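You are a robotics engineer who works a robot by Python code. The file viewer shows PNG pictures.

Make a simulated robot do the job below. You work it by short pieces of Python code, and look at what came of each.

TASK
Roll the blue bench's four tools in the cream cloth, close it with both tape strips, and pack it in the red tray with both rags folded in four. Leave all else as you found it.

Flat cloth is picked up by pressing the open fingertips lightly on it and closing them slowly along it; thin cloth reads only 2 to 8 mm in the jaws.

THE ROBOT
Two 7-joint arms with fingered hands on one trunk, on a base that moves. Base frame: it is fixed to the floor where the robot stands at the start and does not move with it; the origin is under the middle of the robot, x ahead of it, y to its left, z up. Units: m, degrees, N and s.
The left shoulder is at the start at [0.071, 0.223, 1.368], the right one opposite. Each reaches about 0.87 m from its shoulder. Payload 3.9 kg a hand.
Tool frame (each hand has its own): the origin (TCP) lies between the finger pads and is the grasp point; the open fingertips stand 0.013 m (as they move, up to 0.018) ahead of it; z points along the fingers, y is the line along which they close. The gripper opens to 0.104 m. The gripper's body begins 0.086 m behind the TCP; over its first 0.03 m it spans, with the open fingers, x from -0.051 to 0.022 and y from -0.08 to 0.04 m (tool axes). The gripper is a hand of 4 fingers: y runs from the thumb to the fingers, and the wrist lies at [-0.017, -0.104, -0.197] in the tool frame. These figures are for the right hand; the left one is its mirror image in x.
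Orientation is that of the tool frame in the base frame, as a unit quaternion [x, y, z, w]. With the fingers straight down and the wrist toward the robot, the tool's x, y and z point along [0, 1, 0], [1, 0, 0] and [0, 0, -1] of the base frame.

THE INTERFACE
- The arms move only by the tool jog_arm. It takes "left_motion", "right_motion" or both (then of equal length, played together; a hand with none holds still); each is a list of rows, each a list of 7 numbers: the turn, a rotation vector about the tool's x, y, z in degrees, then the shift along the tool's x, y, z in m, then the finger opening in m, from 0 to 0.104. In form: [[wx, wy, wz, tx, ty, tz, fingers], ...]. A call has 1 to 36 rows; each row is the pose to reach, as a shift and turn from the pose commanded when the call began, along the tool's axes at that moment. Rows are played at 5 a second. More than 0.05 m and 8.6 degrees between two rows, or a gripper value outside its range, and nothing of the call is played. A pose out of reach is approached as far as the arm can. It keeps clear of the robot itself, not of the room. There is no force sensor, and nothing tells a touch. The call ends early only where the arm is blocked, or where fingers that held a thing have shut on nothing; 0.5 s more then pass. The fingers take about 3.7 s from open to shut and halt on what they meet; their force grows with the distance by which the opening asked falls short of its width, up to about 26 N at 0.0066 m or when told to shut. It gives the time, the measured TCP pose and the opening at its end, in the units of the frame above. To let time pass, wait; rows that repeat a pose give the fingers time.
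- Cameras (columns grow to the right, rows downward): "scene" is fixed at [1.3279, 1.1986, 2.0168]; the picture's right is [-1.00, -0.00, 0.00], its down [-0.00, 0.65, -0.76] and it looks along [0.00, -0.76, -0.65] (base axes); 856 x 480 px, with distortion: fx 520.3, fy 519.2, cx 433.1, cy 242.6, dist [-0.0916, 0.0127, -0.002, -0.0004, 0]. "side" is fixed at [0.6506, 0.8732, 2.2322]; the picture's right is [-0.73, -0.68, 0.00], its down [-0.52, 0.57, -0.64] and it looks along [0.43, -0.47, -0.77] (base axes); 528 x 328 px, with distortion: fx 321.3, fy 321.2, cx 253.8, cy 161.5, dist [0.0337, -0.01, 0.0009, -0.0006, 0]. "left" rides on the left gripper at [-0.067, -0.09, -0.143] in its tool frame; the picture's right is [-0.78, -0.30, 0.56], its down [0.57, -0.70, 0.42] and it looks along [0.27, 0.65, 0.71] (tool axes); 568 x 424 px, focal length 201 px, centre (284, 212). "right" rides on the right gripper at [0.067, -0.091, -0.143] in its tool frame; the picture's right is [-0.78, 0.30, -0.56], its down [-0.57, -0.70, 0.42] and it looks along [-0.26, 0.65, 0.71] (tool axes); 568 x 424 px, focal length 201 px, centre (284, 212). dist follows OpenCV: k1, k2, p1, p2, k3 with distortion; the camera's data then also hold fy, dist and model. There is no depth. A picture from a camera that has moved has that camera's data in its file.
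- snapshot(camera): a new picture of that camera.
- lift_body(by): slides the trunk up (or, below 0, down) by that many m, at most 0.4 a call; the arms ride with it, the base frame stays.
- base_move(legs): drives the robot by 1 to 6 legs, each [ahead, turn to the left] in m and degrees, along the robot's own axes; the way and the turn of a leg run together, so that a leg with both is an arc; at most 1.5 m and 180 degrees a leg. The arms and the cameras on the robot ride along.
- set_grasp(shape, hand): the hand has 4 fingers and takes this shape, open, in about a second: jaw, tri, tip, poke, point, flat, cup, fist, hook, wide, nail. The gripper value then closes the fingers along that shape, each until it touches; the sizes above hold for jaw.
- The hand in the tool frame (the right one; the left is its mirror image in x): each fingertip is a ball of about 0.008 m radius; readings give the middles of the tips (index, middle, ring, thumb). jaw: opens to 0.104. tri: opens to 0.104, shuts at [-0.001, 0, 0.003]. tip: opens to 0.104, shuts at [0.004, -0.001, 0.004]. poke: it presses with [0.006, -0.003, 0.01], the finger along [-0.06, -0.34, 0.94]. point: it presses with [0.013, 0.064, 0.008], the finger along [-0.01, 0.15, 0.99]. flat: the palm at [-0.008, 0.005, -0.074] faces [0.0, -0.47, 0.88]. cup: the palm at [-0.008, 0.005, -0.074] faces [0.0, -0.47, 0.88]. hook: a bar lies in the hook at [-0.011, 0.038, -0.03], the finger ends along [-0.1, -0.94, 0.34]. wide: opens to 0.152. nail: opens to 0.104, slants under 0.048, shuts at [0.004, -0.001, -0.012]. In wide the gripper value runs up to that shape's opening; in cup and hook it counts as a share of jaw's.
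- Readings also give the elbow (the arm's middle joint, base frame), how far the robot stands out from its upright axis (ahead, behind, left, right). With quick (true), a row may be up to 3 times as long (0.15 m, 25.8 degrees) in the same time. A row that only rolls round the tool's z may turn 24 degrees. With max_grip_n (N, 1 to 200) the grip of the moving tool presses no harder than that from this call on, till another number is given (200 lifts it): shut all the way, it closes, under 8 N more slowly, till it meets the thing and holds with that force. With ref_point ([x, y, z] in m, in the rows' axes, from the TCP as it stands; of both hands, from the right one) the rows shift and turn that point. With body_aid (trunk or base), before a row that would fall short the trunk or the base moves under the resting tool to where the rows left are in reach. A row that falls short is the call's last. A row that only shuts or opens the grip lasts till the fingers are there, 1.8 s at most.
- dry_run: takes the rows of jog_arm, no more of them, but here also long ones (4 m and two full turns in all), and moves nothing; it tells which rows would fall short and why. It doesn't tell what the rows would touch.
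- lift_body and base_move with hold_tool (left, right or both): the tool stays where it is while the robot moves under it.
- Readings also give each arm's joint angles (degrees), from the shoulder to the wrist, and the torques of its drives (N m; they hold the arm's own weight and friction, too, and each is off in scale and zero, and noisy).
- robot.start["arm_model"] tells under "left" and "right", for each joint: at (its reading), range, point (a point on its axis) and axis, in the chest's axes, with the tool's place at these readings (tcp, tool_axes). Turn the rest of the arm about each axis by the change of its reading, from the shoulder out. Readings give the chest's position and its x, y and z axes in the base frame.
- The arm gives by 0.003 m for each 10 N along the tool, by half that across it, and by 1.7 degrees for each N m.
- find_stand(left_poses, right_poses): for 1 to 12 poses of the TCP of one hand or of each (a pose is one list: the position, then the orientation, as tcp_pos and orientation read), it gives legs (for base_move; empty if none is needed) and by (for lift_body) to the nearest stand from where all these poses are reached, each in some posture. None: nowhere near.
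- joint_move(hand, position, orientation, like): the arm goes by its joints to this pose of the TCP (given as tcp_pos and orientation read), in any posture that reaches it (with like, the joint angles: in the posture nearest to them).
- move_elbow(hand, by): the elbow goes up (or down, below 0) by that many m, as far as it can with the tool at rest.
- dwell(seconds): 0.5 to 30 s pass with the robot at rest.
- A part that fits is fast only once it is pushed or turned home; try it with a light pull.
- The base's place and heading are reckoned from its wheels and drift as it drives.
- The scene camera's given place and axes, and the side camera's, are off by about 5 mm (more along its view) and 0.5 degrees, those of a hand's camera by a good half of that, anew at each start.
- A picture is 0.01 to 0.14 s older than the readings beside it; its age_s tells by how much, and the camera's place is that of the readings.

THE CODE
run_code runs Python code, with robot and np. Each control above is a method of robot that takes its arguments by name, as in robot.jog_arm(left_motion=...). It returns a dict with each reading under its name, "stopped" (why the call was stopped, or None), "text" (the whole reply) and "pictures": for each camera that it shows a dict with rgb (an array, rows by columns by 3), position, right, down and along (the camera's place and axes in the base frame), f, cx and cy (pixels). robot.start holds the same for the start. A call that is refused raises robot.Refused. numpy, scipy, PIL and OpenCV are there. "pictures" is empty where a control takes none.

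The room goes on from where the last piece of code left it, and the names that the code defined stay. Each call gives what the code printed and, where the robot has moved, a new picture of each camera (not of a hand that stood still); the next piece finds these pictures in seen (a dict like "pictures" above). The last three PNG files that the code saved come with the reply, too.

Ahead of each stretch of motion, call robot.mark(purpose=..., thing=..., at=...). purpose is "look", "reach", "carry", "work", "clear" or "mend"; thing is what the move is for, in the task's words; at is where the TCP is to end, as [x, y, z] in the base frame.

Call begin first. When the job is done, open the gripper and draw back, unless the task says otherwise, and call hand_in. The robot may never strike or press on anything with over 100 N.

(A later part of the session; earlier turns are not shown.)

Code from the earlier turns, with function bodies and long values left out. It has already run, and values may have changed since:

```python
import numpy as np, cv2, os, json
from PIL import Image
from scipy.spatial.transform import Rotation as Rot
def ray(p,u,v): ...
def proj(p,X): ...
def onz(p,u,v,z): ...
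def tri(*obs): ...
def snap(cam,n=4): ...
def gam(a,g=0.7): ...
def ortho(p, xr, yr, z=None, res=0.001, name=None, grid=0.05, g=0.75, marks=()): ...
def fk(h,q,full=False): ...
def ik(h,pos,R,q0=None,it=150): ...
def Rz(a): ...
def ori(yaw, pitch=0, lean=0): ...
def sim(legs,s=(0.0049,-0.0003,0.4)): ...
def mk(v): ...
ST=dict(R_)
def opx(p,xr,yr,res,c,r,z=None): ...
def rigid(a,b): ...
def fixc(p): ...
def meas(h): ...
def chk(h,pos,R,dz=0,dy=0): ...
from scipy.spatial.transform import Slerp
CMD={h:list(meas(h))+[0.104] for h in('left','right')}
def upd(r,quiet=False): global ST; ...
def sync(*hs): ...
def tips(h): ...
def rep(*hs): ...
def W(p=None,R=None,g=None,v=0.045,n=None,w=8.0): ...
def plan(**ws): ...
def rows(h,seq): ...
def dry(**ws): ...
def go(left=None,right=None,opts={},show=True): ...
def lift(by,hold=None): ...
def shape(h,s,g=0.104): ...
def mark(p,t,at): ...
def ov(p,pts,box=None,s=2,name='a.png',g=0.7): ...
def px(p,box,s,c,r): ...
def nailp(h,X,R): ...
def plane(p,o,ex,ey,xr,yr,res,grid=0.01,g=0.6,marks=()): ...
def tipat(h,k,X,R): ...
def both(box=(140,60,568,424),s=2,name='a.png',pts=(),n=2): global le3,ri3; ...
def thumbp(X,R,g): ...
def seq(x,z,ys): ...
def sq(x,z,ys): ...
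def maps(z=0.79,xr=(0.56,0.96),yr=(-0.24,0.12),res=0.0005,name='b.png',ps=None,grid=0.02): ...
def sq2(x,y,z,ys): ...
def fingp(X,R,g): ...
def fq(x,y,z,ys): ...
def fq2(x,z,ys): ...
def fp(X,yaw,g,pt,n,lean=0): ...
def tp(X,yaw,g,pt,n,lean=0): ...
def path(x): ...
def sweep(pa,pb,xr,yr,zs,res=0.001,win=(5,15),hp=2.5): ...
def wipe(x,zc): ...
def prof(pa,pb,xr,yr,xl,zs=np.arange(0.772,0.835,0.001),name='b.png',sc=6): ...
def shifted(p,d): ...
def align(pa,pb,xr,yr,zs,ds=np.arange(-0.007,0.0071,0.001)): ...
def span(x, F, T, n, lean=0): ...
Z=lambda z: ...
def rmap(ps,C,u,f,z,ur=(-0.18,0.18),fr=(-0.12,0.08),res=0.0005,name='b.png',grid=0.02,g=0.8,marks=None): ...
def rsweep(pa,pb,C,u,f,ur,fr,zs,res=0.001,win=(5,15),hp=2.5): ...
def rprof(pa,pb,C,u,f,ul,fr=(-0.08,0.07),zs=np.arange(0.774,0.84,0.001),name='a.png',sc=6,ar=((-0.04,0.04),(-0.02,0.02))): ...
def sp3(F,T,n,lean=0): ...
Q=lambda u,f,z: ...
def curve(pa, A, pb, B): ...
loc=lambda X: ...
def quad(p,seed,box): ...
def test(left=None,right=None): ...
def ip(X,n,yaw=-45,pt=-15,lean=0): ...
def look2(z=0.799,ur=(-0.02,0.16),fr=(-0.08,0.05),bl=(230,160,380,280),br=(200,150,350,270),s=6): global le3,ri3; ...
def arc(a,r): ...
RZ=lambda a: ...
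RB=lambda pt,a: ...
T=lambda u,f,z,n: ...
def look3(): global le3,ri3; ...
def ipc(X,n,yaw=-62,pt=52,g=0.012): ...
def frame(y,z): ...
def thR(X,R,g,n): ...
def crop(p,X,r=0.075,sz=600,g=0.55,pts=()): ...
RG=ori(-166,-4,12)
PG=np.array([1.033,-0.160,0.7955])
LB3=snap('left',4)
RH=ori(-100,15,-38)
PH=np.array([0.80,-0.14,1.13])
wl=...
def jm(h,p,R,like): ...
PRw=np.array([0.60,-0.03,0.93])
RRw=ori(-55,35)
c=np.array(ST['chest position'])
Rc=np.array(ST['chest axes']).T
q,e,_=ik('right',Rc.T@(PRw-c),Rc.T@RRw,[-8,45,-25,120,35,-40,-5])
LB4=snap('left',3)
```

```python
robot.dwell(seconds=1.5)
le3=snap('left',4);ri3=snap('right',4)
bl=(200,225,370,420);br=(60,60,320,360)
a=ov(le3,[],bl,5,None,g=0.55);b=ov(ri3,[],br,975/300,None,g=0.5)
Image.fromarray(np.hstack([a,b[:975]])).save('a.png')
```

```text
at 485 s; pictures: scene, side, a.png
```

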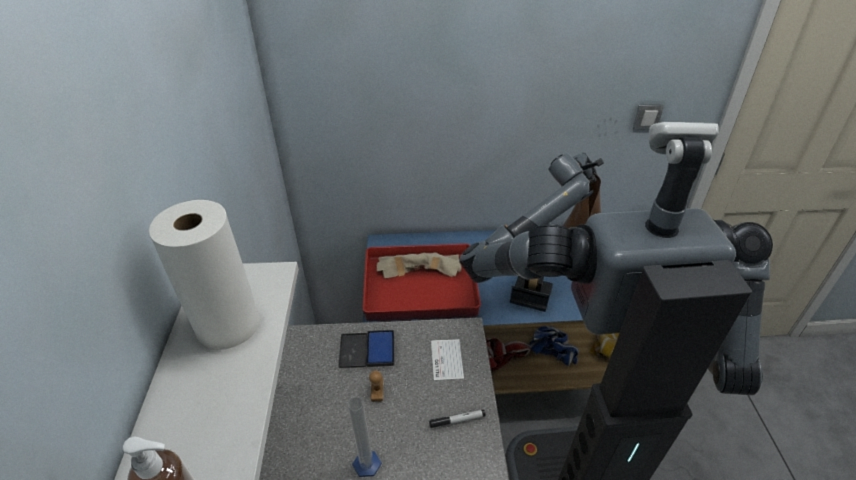

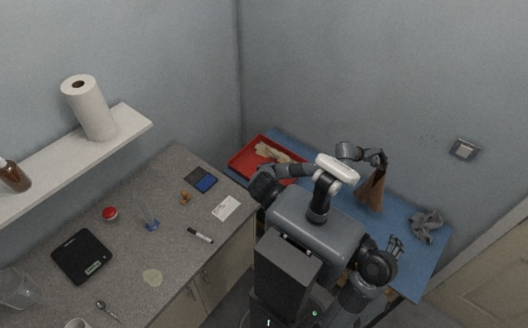

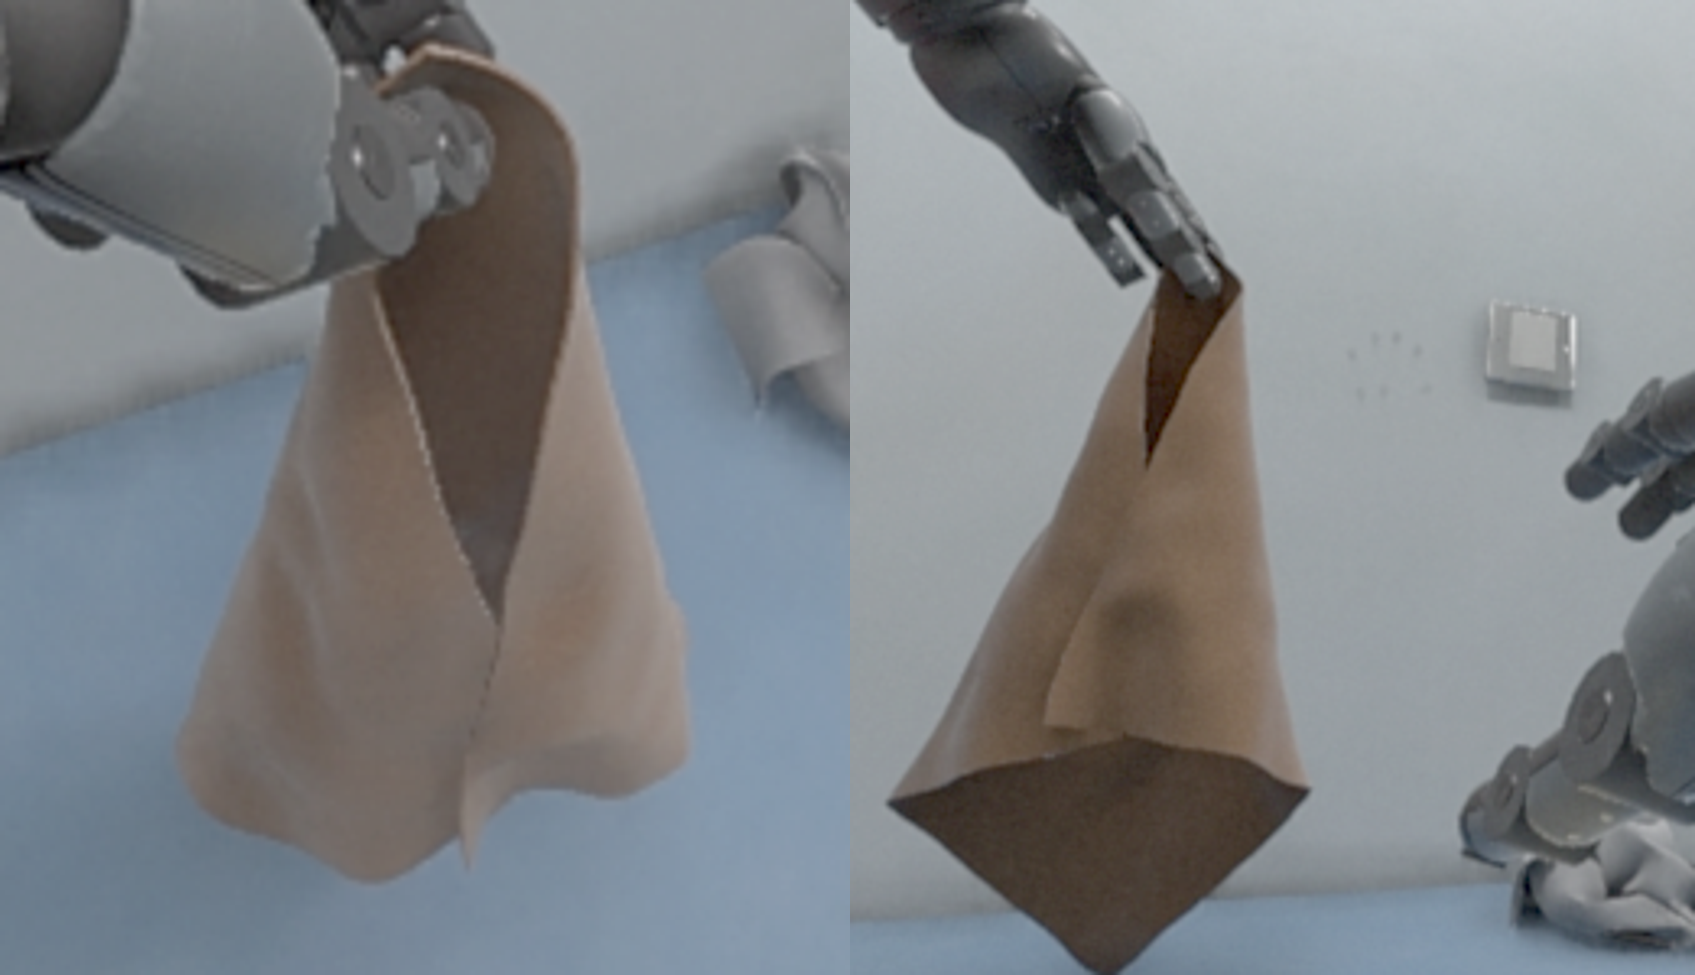

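```python
s2=975/300
c4=tri(px(le3,bl,5,468,872),px(ri3,br,s2,193,725));print(c4, 'dist',np.linalg.norm(c4[0]-meas('left')[0]))
le3=snap('left',6);ri3=snap('right',6)
bl=(265,340,345,410);br=(90,215,190,302)
a=ov(le3,[c4[0]],bl,11,None,g=0.5);b=ov(ri3,[c4[0]],br,770/87,None,g=0.5)
Image.fromarray(np.hstack([a,b[:770]])).save('a.png')
print(le3['position'],ri3['position'])
```

```text
(array([ 0.8065, -0.09  ,  0.9021]), [0.0008, 0.0008]) dist 0.23442470006379443
Traceback (most recent call last):
  File "code191", line 6, in <module>
    Image.fromarray(np.hstack([a,b[:770]])).save('a.png')
                    ~~~~~~~~~^^^^^^^^^^^^^
ValueError: all the input array dimensions except for the concatenation axis must match exactly, but along dimension 0, the array at index 0 has size 770 and the array at index 1 has size 769
at 485 s; pictures: none, as the robot has not moved
```

```python
def hcat(*ims,name='a.png'):
    H=max(i.shape[0] for i in ims);Image.fromarray(np.hstack([np.pad(i,((0,H-i.shape[0]),(0,0),(0,0))) for i in ims])).save(name)
hcat(a,b);print(le3['position'],ri3['position'])
```

```text
[ 0.84   -0.0188  1.2632] [0.6736 0.2246 0.9105]
at 485 s; pictures: a.png
```

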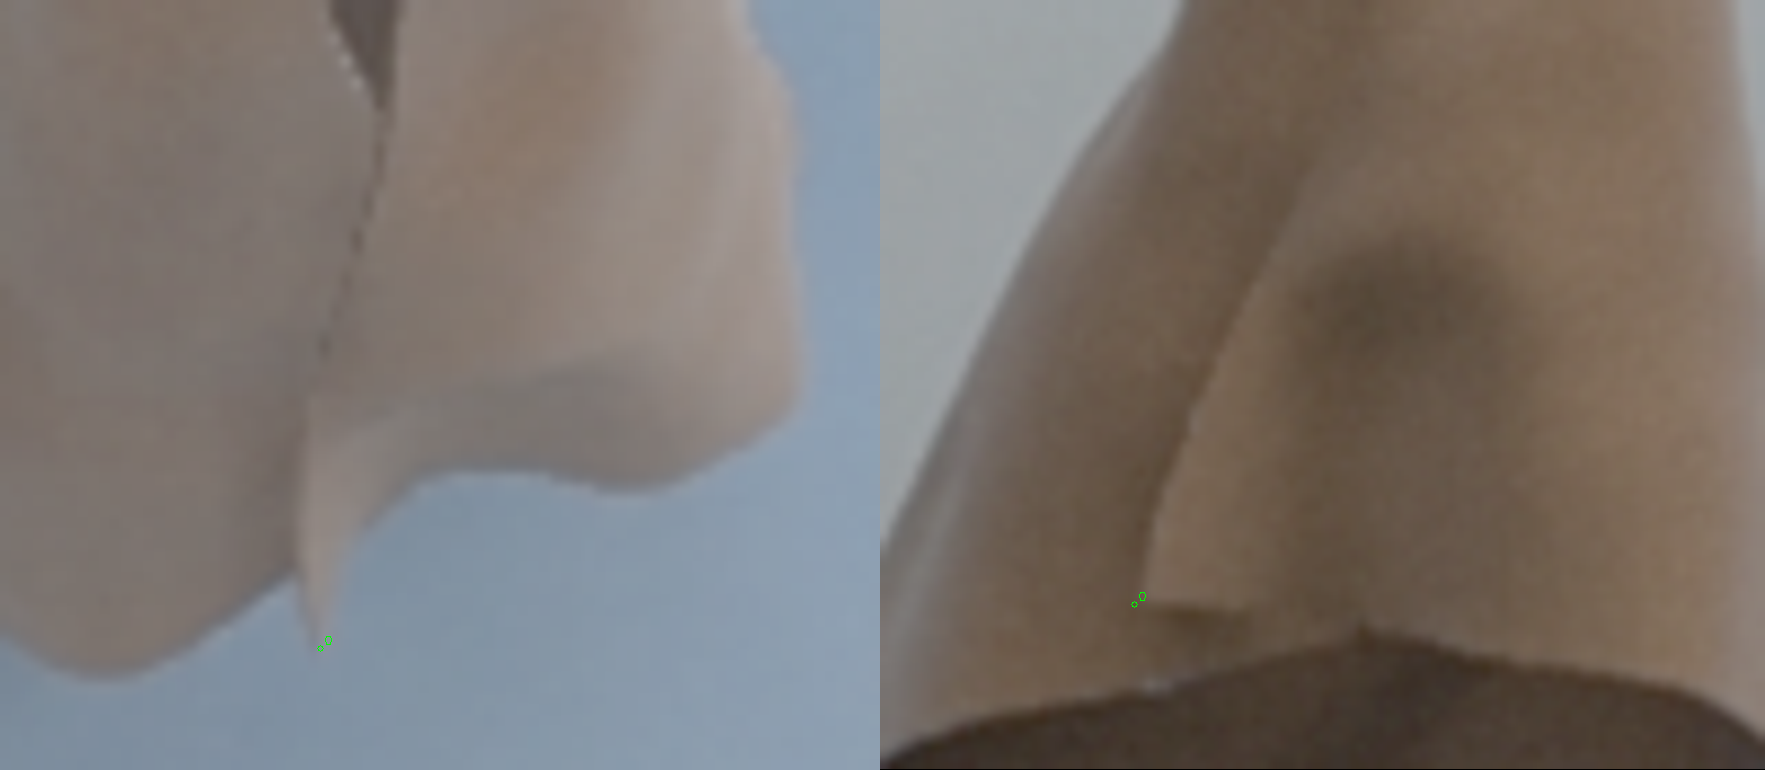

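```python
def HS(hd,dn=0):  # handshake: fingers point along heading hd, dipped dn
    z=np.array([np.cos(np.radians(hd))*np.cos(np.radians(dn)),np.sin(np.radians(hd))*np.cos(np.radians(dn)),-np.sin(np.radians(dn))])
    y=np.array([np.sin(np.radians(hd)),-np.cos(np.radians(hd)),0]);return np.c_[np.cross(y,z),y,z]
def track(h,poses,q0,n=8,dz=0):
    c=np.array(ST['chest position'])+Z(dz);Rc=np.array(ST['chest axes']).T;q=np.array(q0,float);out=[];prev=None
    for p,R in poses:
        seq=[(p,R)] if prev is None else [(prev[0]+(p-prev[0])*s,Slerp([0,1],Rot.from_matrix([prev[1],R]))(s).as_matrix()) for s in np.arange(1,n+1)/n]
        em=0;mq6=999
        for pp,RR_ in seq:
            q,e,pts=ik(h,Rc.T@(pp-c),Rc.T@RR_,q);em=max(em,e);mq6=min(mq6,abs(q[5]))
        out.append((q.round(0).tolist(),round(em,3),round(mq6),(Rc@pts[3]+c).round(2).tolist()));prev=(p,R)
    return out
for hd,dn in [(-55,0),(-55,20),(-70,15)]:
  for q0 in ([-10,40,-30,110,-40,-40,40],[0,20,-20,100,0,-30,0],[-20,20,0,110,90,-40,-50]):
    G=np.array([0.715,-0.115,0.91])
    o=track('right',[(G-0.06*HS(hd,dn)[:,2],HS(hd,dn)),(G,HS(hd,dn)),(np.array([0.55,-0.06,1.05]),ori(-85,10,20)),(np.array([0.55,0.0,0.80]),ori(-85,25,5))],q0)
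    print(hd,dn,q0);[print('   ',x) for x in o]
```

```text
-55 0 [-10, 40, -30, 110, -40, -40, 40]
    ([-34.0, -19.0, -10.0, 101.0, -20.0, 18.0, 91.0], np.float64(0.0), 18, [0.72, 0.47, 1.03])
    ([-25.0, -20.0, -11.0, 99.0, 1.0, 13.0, 68.0], np.float64(0.0), 13, [0.72, 0.43, 1.01])
    ([-48.0, 91.0, 24.0, 136.0, 49.0, -24.0, 64.0], np.float64(0.0), 3, [0.33, 0.38, 1.3])
    ([-36.0, 28.0, -13.0, 107.0, -27.0, -6.0, 54.0], np.float64(0.0), 6, [0.49, 0.5, 1.05])
-55 0 [0, 20, -20, 100, 0, -30, 0]
    ([-33.0, -4.0, -17.0, 113.0, 42.0, 12.0, 39.0], np.float64(0.0), 12, [0.64, 0.48, 1.02])
    ([-25.0, -12.0, -14.0, 106.0, 41.0, 9.0, 34.0], np.float64(0.0), 9, [0.68, 0.44, 1.0])
    ([-14.0, 38.0, 14.0, 138.0, 50.0, -71.0, 25.0], np.float64(0.0), 4, [0.43, 0.38, 1.05])
    ([-37.0, 16.0, -7.0, 116.0, 20.0, -17.0, -3.0], np.float64(0.0), 17, [0.54, 0.51, 1.04])
-55 0 [-20, 20, 0, 110, 90, -40, -50]
    ([-35.0, -16.0, 0.0, 115.0, 114.0, -15.0, -35.0], np.float64(0.0), 15, [0.7, 0.48, 1.02])
    ([-26.0, -19.0, 0.0, 109.0, 112.0, -11.0, -38.0], np.float64(0.0), 11, [0.71, 0.44, 1.01])
    ([-10.0, 138.0, -13.0, 135.0, 159.0, 9.0, -10.0], np.float64(0.002), 9, [0.42, 0.29, 1.48])
    ([-63.0, 144.0, 11.0, 134.0, 152.0, 51.0, -22.0], np.float64(0.115), 17, [0.42, 0.19, 1.4])
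-55 20 [-10, 40, -30, 110, -40, -40, 40]
    ([-37.0, -18.0, -17.0, 115.0, -36.0, -9.0, 94.0], np.float64(0.0), 9, [0.71, 0.48, 1.03])
    ([-27.0, -20.0, -10.0, 100.0, -69.0, -6.0, 127.0], np.float64(0.0), 6, [0.72, 0.44, 1.02])
    ([-50.0, 93.0, 25.0, 136.0, 48.0, -23.0, 65.0], np.float64(0.0), 17, [0.33, 0.38, 1.31])
    ([-36.0, 29.0, -13.0, 107.0, -29.0, -6.0, 57.0], np.float64(0.0), 6, [0.49, 0.5, 1.05])
-55 20 [0, 20, -20, 100, 0, -30, 0]
    ([-38.0, -19.0, -17.0, 116.0, -30.0, -10.0, 86.0], np.float64(0.0), 10, [0.72, 0.48, 1.04])
    ([-27.0, -20.0, -10.0, 100.0, -69.0, -6.0, 127.0], np.float64(0.0), 6, [0.72, 0.44, 1.02])
    ([-50.0, 93.0, 25.0, 136.0, 48.0, -23.0, 66.0], np.float64(0.0), 17, [0.33, 0.38, 1.31])
    ([-36.0, 29.0, -13.0, 107.0, -29.0, -6.0, 57.0], np.float64(0.0), 6, [0.49, 0.5, 1.05])
-55 20 [-20, 20, 0, 110, 90, -40, -50]
    ([-38.0, -19.0, -17.0, 116.0, -31.0, -10.0, 87.0], np.float64(0.0), 10, [0.72, 0.48, 1.04])
    ([-27.0, -20.0, -10.0, 100.0, -69.0, -6.0, 127.0], np.float64(0.0), 6, [0.72, 0.44, 1.02])
    ([-50.0, 93.0, 25.0, 136.0, 48.0, -23.0, 66.0], np.float64(0.0), 17, [0.33, 0.38, 1.31])
    ([-36.0, 29.0, -13.0, 107.0, -29.0, -6.0, 57.0], np.float64(0.0), 6, [0.49, 0.5, 1.05])
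-70 15 [-10, 40, -30, 110, -40, -40, 40]
    ([-42.0, -20.0, -13.0, 108.0, -101.0, -12.0, 156.0], np.float64(0.07), 12, [0.64, 0.5, 1.02])
    ([-20.0, -3.0, -22.0, 97.0, -90.0, -36.0, 169.0], np.float64(0.07), 11, [0.64, 0.42, 0.99])
    ([-56.0, 95.0, 29.0, 135.0, 45.0, -20.0, 70.0], np.float64(0.0), 20, [0.33, 0.37, 1.32])
    ([-36.0, 30.0, -13.0, 106.0, -36.0, -5.0, 64.0], np.float64(0.0), 5, [0.48, 0.49, 1.06])
-70 15 [0, 20, -20, 100, 0, -30, 0]
    ([-37.0, -11.0, -19.0, 107.0, -97.0, -24.0, 165.0], np.float64(0.034), 24, [0.6, 0.47, 1.01])
    ([-25.0, -13.0, -16.0, 97.0, -97.0, -27.0, 165.0], np.float64(0.032), 25, [0.62, 0.42, 0.99])
    ([-63.0, 97.0, 35.0, 134.0, 41.0, -18.0, 75.0], np.float64(0.0), 18, [0.33, 0.37, 1.33])
    ([-35.0, 30.0, -12.0, 105.0, -44.0, -4.0, 74.0], np.float64(0.0), 4, [0.48, 0.49, 1.06])
-70 15 [-20, 20, 0, 110, 90, -40, -50]
    ([-41.0, -17.0, -16.0, 125.0, 113.0, 16.0, -50.0], np.float64(0.0), 16, [0.71, 0.5, 1.04])
    ([-29.0, -20.0, -12.0, 115.0, 110.0, 19.0, -48.0], np.float64(0.0), 16, [0.72, 0.45, 1.02])
    ([-9.0, 138.0, -13.0, 134.0, 161.0, 9.0, -12.0], np.float64(0.045), 9, [0.41, 0.29, 1.48])
    ([-62.0, 144.0, 10.0, 134.0, 152.0, 51.0, -22.0], np.float64(0.116), 17, [0.42, 0.19, 1.41])
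at 485 s; pictures: none, as the robot has not moved
```

```python
for P_ in ([0.74,-0.15,1.13],[0.70,-0.15,1.12]):
  for a in (40,55):
    R_=Rz(a)@RH;print(P_,a,track('left',[(PH,RH),(np.array(P_),R_),(np.array([0.77,-0.06,1.05]),ori(-100,10,-40)),(np.array([0.77,0.0,0.80]),ori(-115,28,-22))],ST['left_joint angles'])[1:]);test(left=[W(np.array(P_),R_,0.0)])
for hd,dn in [(-35,10),(-25,10),(-25,25)]:
  for q0 in ([0,30,-20,100,0,-30,60],):
    G=np.array([0.69,-0.125,0.90])
    o=track('right',[(G-0.06*HS(hd,dn)[:,2],HS(hd,dn)),(G,HS(hd,dn)),(np.array([0.55,-0.08,1.03]),ori(-90,0,20)),(np.array([0.55,0.0,0.80]),ori(-85,18,5))],q0)
    print(hd,dn,q0);[print('   ',x) for x in o]
```

```text
[0.74, -0.15, 1.13] 40 [([45.0, 5.0, -55.0, 102.0, -16.0, -96.0, 110.0], np.float64(0.0), 67, [1.04, 0.15, 1.08]), ([26.0, 34.0, -53.0, 127.0, 13.0, -57.0, 84.0], np.float64(0.0), 57, [1.2, 0.23, 1.06]), ([-8.0, 16.0, -50.0, 90.0, -54.0, -11.0, 86.0], np.float64(0.0), 11, [1.12, 0.4, 0.99])]
ok
[0.74, -0.15, 1.13] 55 [([49.0, -2.0, -56.0, 92.0, -22.0, -107.0, 119.0], np.float64(0.0), 68, [1.0, 0.14, 1.09]), ([27.0, 35.0, -53.0, 127.0, 13.0, -57.0, 85.0], np.float64(0.0), 57, [1.2, 0.22, 1.06]), ([-8.0, 17.0, -51.0, 90.0, -56.0, -12.0, 89.0], np.float64(0.0), 12, [1.12, 0.4, 0.99])]
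ok
[0.7, -0.15, 1.12] 40 [([47.0, -0.0, -57.0, 95.0, -18.0, -95.0, 113.0], np.float64(0.0), 67, [1.01, 0.14, 1.08]), ([27.0, 34.0, -53.0, 127.0, 13.0, -57.0, 84.0], np.float64(0.0), 57, [1.2, 0.22, 1.06]), ([-8.0, 16.0, -50.0, 90.0, -55.0, -11.0, 87.0], np.float64(0.0), 11, [1.12, 0.4, 0.99])]
ok
[0.7, -0.15, 1.12] 55 [([51.0, -8.0, -57.0, 83.0, -23.0, -106.0, 122.0], np.float64(0.0), 68, [0.97, 0.14, 1.1]), ([27.0, 35.0, -54.0, 127.0, 13.0, -57.0, 85.0], np.float64(0.0), 57, [1.2, 0.22, 1.06]), ([-8.0, 17.0, -51.0, 90.0, -56.0, -12.0, 89.0], np.float64(0.0), 12, [1.12, 0.39, 0.99])]
ok
-35 10 [0, 30, -20, 100, 0, -30, 60]
    ([-24.0, 24.0, -16.0, 110.0, 23.0, 1.0, 77.0], np.float64(0.0), 1, [0.51, 0.44, 1.02])
    ([-18.0, 14.0, -17.0, 104.0, 20.0, -2.0, 73.0], np.float64(0.0), 0, [0.55, 0.41, 1.0])
    ([-25.0, 101.0, 4.0, 131.0, 64.0, -28.0, 62.0], np.float64(0.0), 9, [0.33, 0.33, 1.32])
    ([-33.0, 41.0, -19.0, 111.0, -20.0, -16.0, 59.0], np.float64(0.0), 16, [0.44, 0.47, 1.08])
-25 10 [0, 30, -20, 100, 0, -30, 60]
    ([-16.0, 45.0, -25.0, 107.0, 40.0, 10.0, 77.0], np.float64(0.0), 10, [0.42, 0.39, 1.06])
    ([-11.0, 33.0, -25.0, 104.0, 37.0, 4.0, 71.0], np.float64(0.0), 4, [0.46, 0.37, 1.03])
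    ([-28.0, 104.0, 6.0, 130.0, 64.0, -26.0, 64.0], np.float64(0.0), 4, [0.33, 0.32, 1.34])
    ([-32.0, 42.0, -19.0, 111.0, -22.0, -16.0, 62.0], np.float64(0.0), 16, [0.43, 0.47, 1.08])
-25 25 [0, 30, -20, 100, 0, -30, 60]
    ([-19.0, 37.0, -15.0, 117.0, 31.0, -16.0, 72.0], np.float64(0.0), 16, [0.44, 0.41, 1.04])
    ([-14.0, 26.0, -19.0, 110.0, 24.0, -18.0, 70.0], np.float64(0.0), 16, [0.49, 0.39, 1.01])
    ([-19.0, 88.0, 3.0, 131.0, 64.0, -40.0, 54.0], np.float64(0.0), 23, [0.32, 0.34, 1.26])
    ([-33.0, 38.0, -17.0, 112.0, -14.0, -17.0, 50.0], np.float64(0.0), 17, [0.45, 0.48, 1.07])
at 485 s; pictures: scene, side
```

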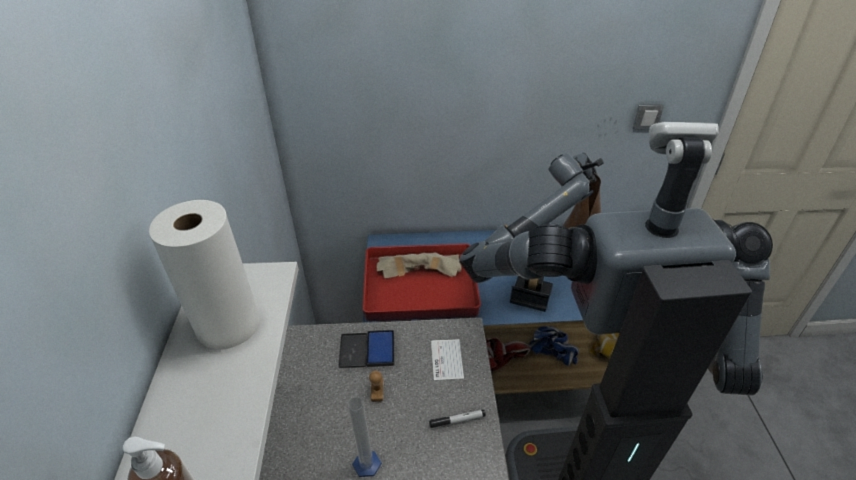

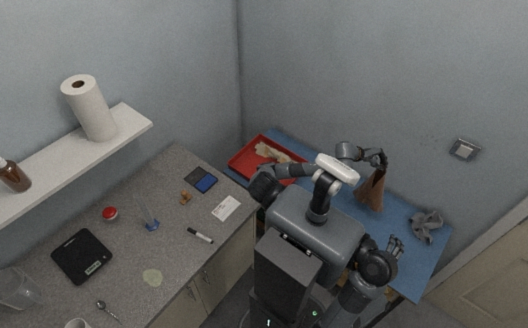

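```python
RS=HS(-30,25);PS=np.array([0.699,-0.113,0.902])-0.10*RS[:,2]
c=np.array(ST['chest position']);Rc=np.array(ST['chest axes']).T
q1,e,_=ik('right',Rc.T@(PS-c),Rc.T@RS,[-20,40,-15,117,31,-16,72]);print(PS,q1.round(0),e)
q0=np.array(ST['right_joint angles'])
for s in np.linspace(0,1,9):
    p,R,pts,axs=fk('right',q0+(q1-q0)*s,True);p=Rc@p+c;R=Rc@R
    print(round(s,2),p.round(2),'cam',(p+R@np.array([0.067,-0.091,-0.143])).round(2),'thumb',(p+R@np.array([0,-0.06,0])).round(2),'fing',(p+R@np.array([-0.03,0.06,0])).round(2))
```

```text
[ 0.6205 -0.0677  0.9443] [-29.  33. -10. 125.  25. -18.  74.] 0.0001755722540003464
0.0 [0.63 0.05 0.93] cam [0.67 0.23 0.91] thumb [0.65 0.07 0.88] fing [0.58 0.03 0.97]
0.12 [0.68 0.05 0.91] cam [0.67 0.23 0.91] thumb [0.7  0.08 0.86] fing [0.64 0.01 0.93]
0.25 [0.7  0.06 0.88] cam [0.65 0.23 0.92] thumb [0.72 0.1  0.84] fing [0.67 0.   0.89]
0.38 [0.7  0.06 0.85] cam [0.64 0.21 0.93] thumb [0.71 0.11 0.83] fing [ 0.68 -0.    0.85]
0.5 [0.69 0.05 0.84] cam [0.62 0.18 0.94] thumb [0.7  0.1  0.82] fing [ 0.66 -0.01  0.82]
0.62 [0.67 0.02 0.84] cam [0.6  0.14 0.96] thumb [0.68 0.08 0.83] fing [ 0.64 -0.03  0.81]
0.75 [ 0.64 -0.01  0.85] cam [0.59 0.11 0.99] thumb [0.66 0.05 0.85] fing [ 0.61 -0.06  0.83]
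0.88 [ 0.62 -0.04  0.89] cam [0.58 0.08 1.02] thumb [0.65 0.02 0.89] fing [ 0.58 -0.09  0.86]
1.0 [ 0.62 -0.07  0.94] cam [0.58 0.06 1.07] thumb [ 0.65 -0.02  0.94] fing [ 0.58 -0.11  0.92]
at 485 s; pictures: none, as the robot has not moved
```

```python
PS=PS+Z(0.03)
mark('reach','brown rag: second corner',PS)
lift(0.06);shape('right','tri')
jm('right',PS,RS,[-29,33,-10,125,25,-18,74])
PH2=np.array([0.73,-0.15,1.16]);RH2=Rz(48)@RH
mark('carry','brown rag',PH2)
wl=[W(PH2,RH2,0.0,n=10)]
if test(left=wl): go(left=wl)
robot.dwell(seconds=1.5)
both((100,60,468,424),2.3,'a.png',n=3)
```

```text
None
right p [ 0.621  -0.0679  0.9734] err mm [0. 0. 0.] deg [0. 0. 0.] gap 0.0968 
   q [-28.1, 31.3, -11.8, 120.5, 26.5, -15.0, 70.6] tq [3.61, 3.83, 3.94, 7.8, -0.75, 1.06, -0.11] elb [0.471, 0.4571, 1.1039] 
   tips [[0.5985, -0.1231, 0.9837], [0.5896, -0.1191, 0.9617], [0.5709, -0.0314, 0.9692], [0.652, -0.0158, 0.9735]]
chest [0.8339, 0.4283, 1.333] t 491.0
ok
left joints allow a turn about the tool's z of: [280.0, -30.0]
left p [ 0.7284 -0.1502  1.1607] err mm [-1.6 -0.2  0.7] deg [-0.3 -0.  -0.1] gap 0.004 
   q [48.8, 4.0, -61.5, 95.4, -16.2, -100.9, 122.3] tq [12.27, -2.93, 6.49, 5.51, -1.32, 0.31, 0.01] elb [1.033, 0.136, 1.1499] 
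   tips [[0.7298, -0.1636, 1.1646], [0.7401, -0.1517, 1.1539], [0.7629, -0.0953, 1.1896], [0.7242, -0.147, 1.159]]
chest [0.8327, 0.4283, 1.3333] t 493.6
at 496 s; pictures: scene, right, left, side, a.png
```

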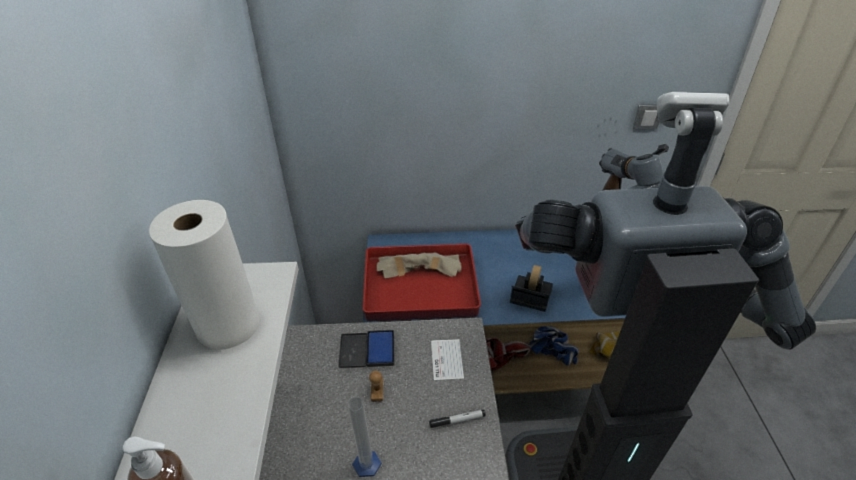

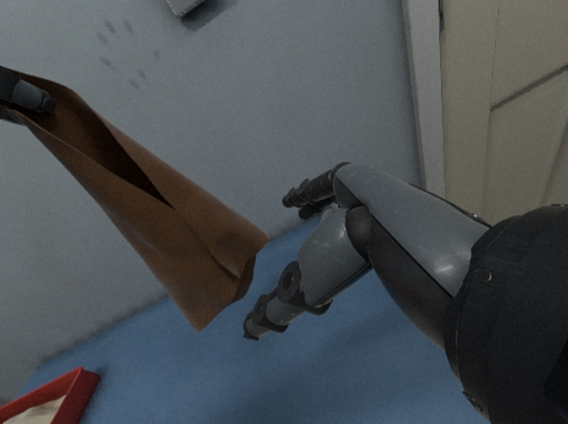

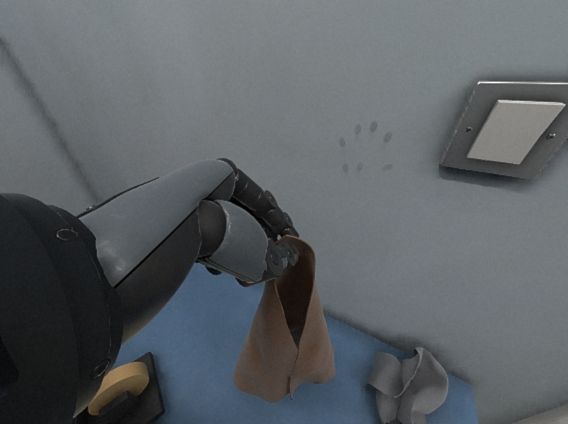

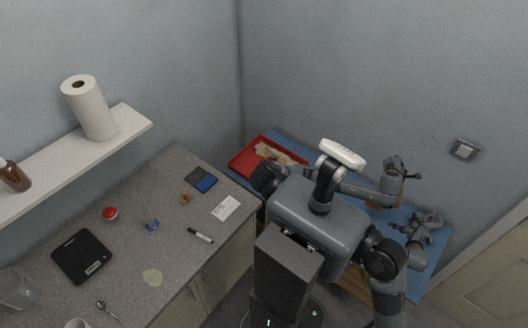

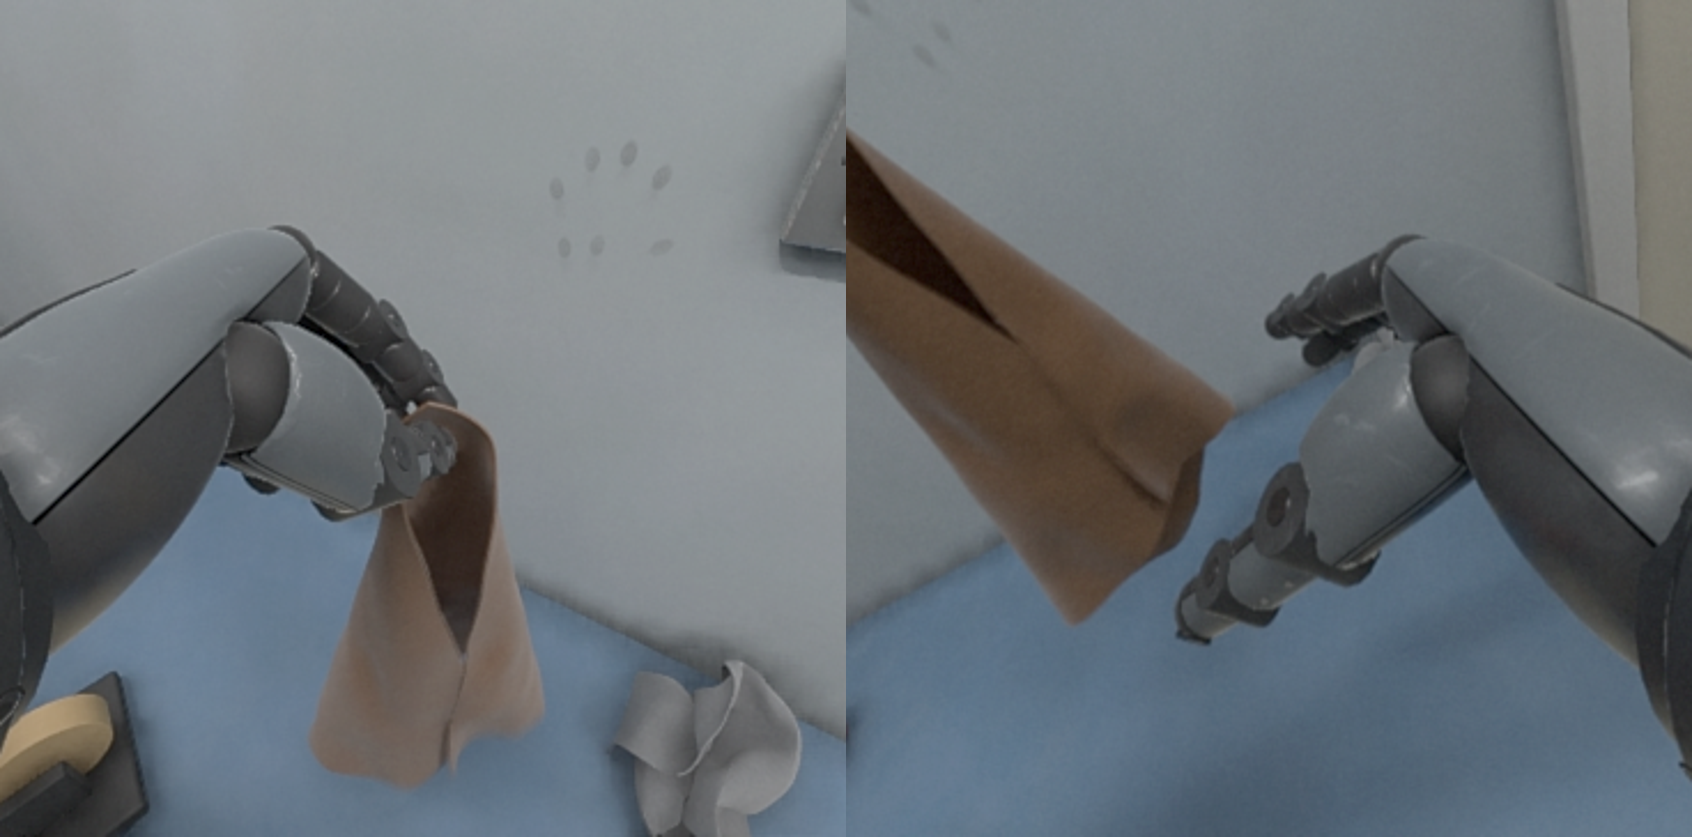

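```python
le3=snap('left',5);ri3=snap('right',5)
bl=(260,345,340,415);br=(185,225,275,315)
pc=np.array([0.699,-0.113,0.932])
hcat(ov(le3,[pc],bl,11,None,g=0.5),ov(ri3,[pc],br,9,None,g=0.45))
```

```text
at 500 s; pictures: a.png
```

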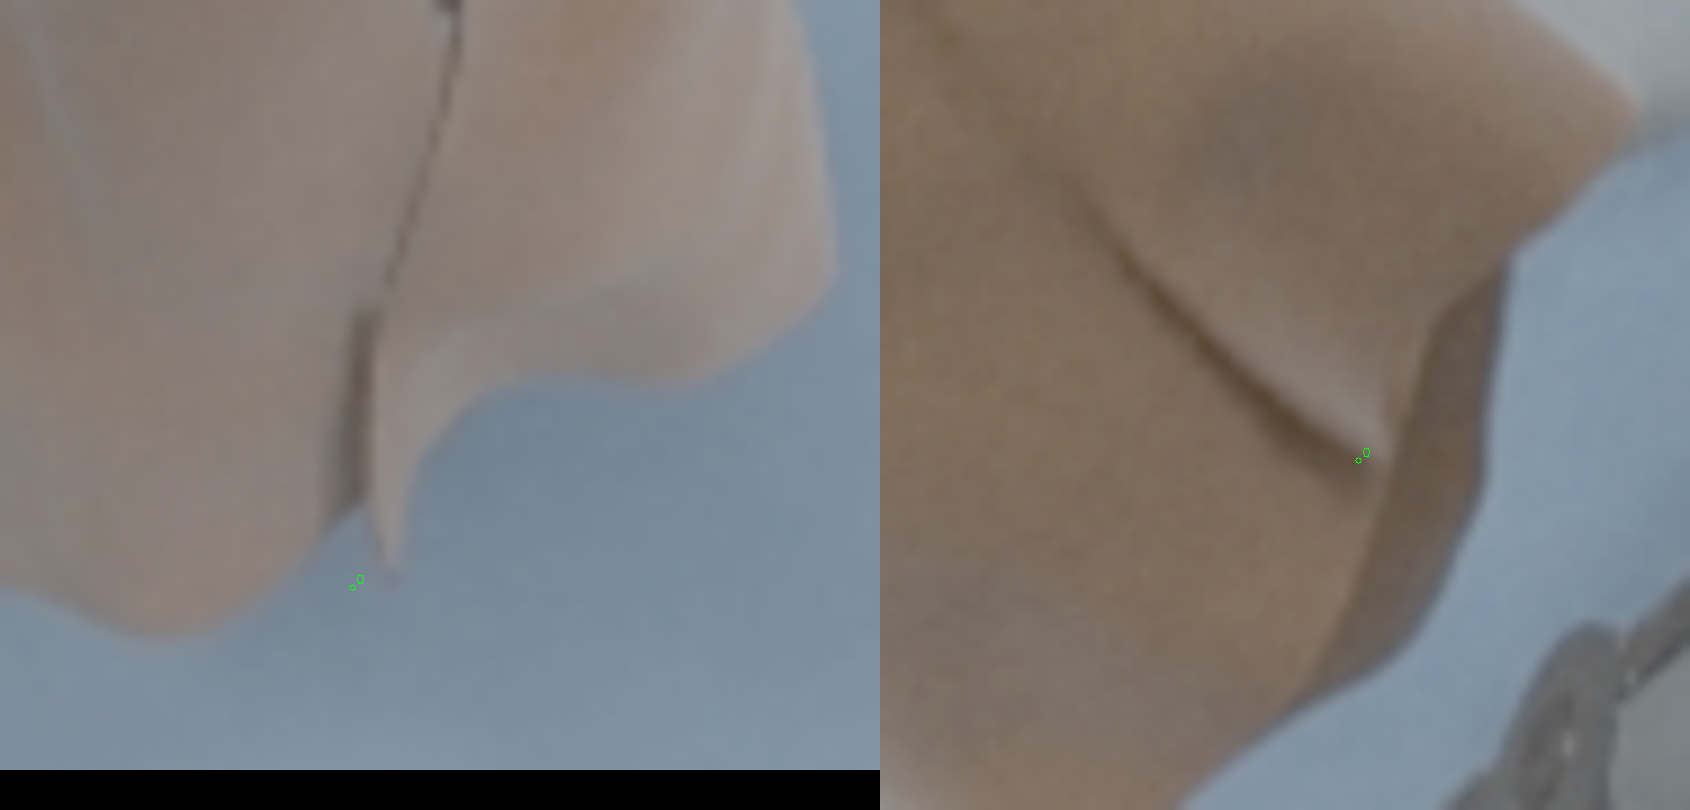

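```python
c4=tri(px(le3,bl,11,392,585),px(ri3,br,9,505,468));print(c4)
C4=c4[0];Rr=CMD['right'][1]
def pl(p,box,s,L): return [np.array(px(p,box,s,*q)[1:]) for q in L]
lowA=pl(le3,bl,11,[(400,540),(420,455),(480,397),(550,378),(660,390),(800,325)])
lowB=pl(ri3,br,9,[(505,468),(525,400),(555,325),(630,255),(700,185),(765,115)])
print('own lower edge');[print(((x-C4)@Rr).round(3),round(e,4)) for x,e in curve(le3,lowA,ri3,lowB)]
othA=pl(le3,bl,11,[(355,505),(300,565),(240,620),(170,640),(80,615),(0,590)])
othB=pl(ri3,br,9,[(520,430),(495,520),(465,610),(435,685),(370,745),(305,805),(200,920)])
print('other layer');[print(((x-C4)@Rr).round(3),round(e,4)) for x,e in curve(le3,othA,ri3,othB)]
upA=pl(le3,bl,11,[(372,490),(372,400),(385,300),(420,180),(450,60)])
upB=pl(ri3,br,9,[(505,468),(420,410),(330,335),(250,255),(170,160),(40,20)])
print('edge up');[print(((x-C4)@Rr).round(3),round(e,4)) for x,e in curve(le3,upA,ri3,upB)]
```

```text
(array([ 0.6966, -0.1155,  0.9271]), [0.0018, 0.0018])
own lower edge
[0.001 0.005 0.002] 0.0001
[-0.001  0.012  0.011] 0.0002
[-0.001  0.023  0.012] 0.0002
[-0.003  0.032  0.009] 0.0001
[-0.006  0.044  0.001] 0.0002
[-0.013  0.067  0.001] 0.0003
other layer
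[-0.004  0.003  0.013] 0.0001
[-0.005 -0.006  0.012] 0.0002
[-0.006 -0.015  0.012] 0.0002
[-0.009 -0.023  0.017] 0.0
[-0.008 -0.032  0.027] 0.0001
[-0.006 -0.04   0.034] 0.0
edge up
[ 0.052 -0.005 -0.028] 0.0
[ 0.058 -0.001 -0.024] 0.0
[ 0.072  0.002 -0.027] 0.0
[ 0.084  0.007 -0.028] 0.0016
[ 0.085  0.015 -0.017] 0.0042
at 500 s; pictures: none, as the robot has not moved
```

```python
RS=HS(-42,18)
PC=C4+Z(0.011)+0.002*RS[:,1]
wr=[W(PC-0.05*RS[:,2],RS,0.04,n=5),W(PC-0.018*RS[:,2],RS,0.024,n=4)]
if test(right=wr+[W(PC+0.01*RS[:,2],RS,0.02)]): go(right=wr)
le3=snap('left',4);ri3=snap('right',4)
bl=(250,335,350,424);br=(215,185,335,305)
hcat(ov(le3,[C4]+list(tips('right')[[0,1,3]]),bl,9,None,g=0.5),ov(ri3,[C4]+list(tips('right')[[0,1,3]]),br,7,None,g=0.45))
```

```text
ok
right joints allow a turn about the tool's z of: [10.0, -310.0]
right p [ 0.6821 -0.1057  0.9446] err mm [-0.4 -0.2  0.9] deg [-0.3  0.1  0.2] gap 0.0241 
   q [-24.2, -0.9, -12.1, 108.8, 10.8, -10.4, 63.4] tq [4.78, -1.06, -0.62, 8.52, -0.82, 1.03, -0.1] elb [0.6251, 0.4419, 1.057] 
   tips [[0.6744, -0.1258, 0.9521], [0.6693, -0.1208, 0.9331], [0.6412, -0.0605, 0.9325], [0.6986, -0.0918, 0.9429]]
chest [0.8338, 0.4281, 1.3332] t 504.4
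at 504 s; pictures: scene, right, side, a.png
```

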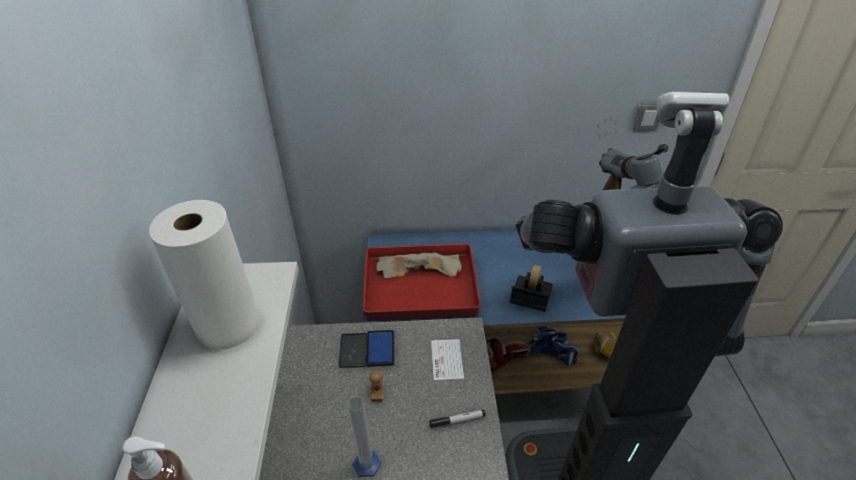

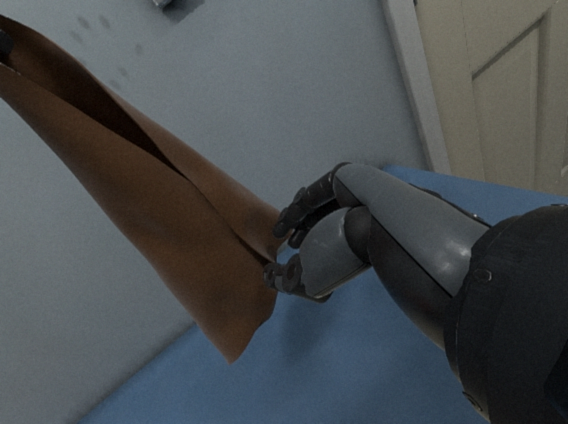

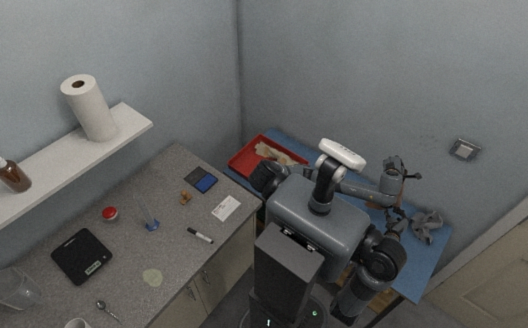

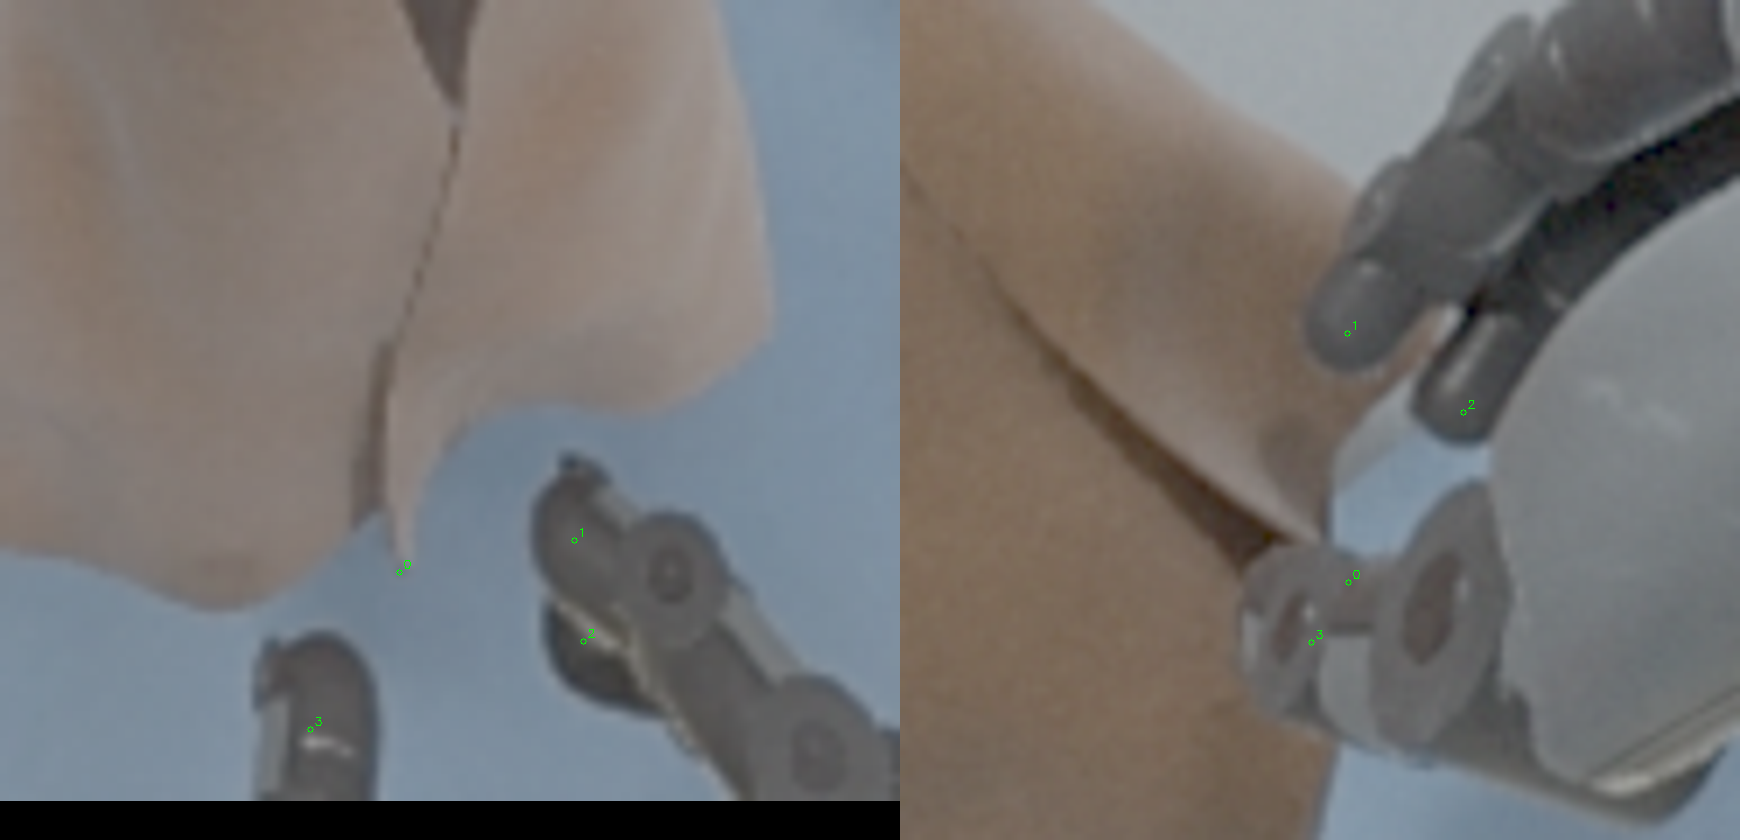

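```python
dA=np.array([0.39,-0.92,0]);dR=np.array([-0.92,-0.39,0])
T0=CMD['right'][0]+RS@np.array([0,-0.02,0.003])
wr=[thR(T0+0.014*dA-0.001*dR,RS,0.024,2),thR(T0+0.030*dA,RS,0.024,3)]
if test(right=wr): go(right=wr)
le3=snap('left',2);ri3=snap('right',2)
bl=(250,325,350,414);br=(215,185,335,305)
hcat(ov(le3,[],bl,9,None,g=0.5),ov(ri3,[],br,7,None,g=0.45))
```

```text
ok
right joints allow a turn about the tool's z of: [10.0, -310.0]
right p [ 0.6934 -0.1333  0.9443] err mm [-0.8 -0.2  0.6] deg [-0.3  0.1  0.2] gap 0.0227 
   q [-18.9, -1.7, -12.0, 103.2, 2.5, -9.9, 71.6] tq [5.72, -0.36, -0.26, 8.86, -0.75, 1.0, -0.07] elb [0.6278, 0.415, 1.051] 
   tips [[0.6857, -0.1534, 0.9518], [0.6806, -0.1484, 0.9328], [0.6525, -0.0881, 0.9322], [0.7099, -0.1194, 0.9426]]
chest [0.8339, 0.4281, 1.3335] t 505.7
at 506 s; pictures: scene, right, side, a.png
```

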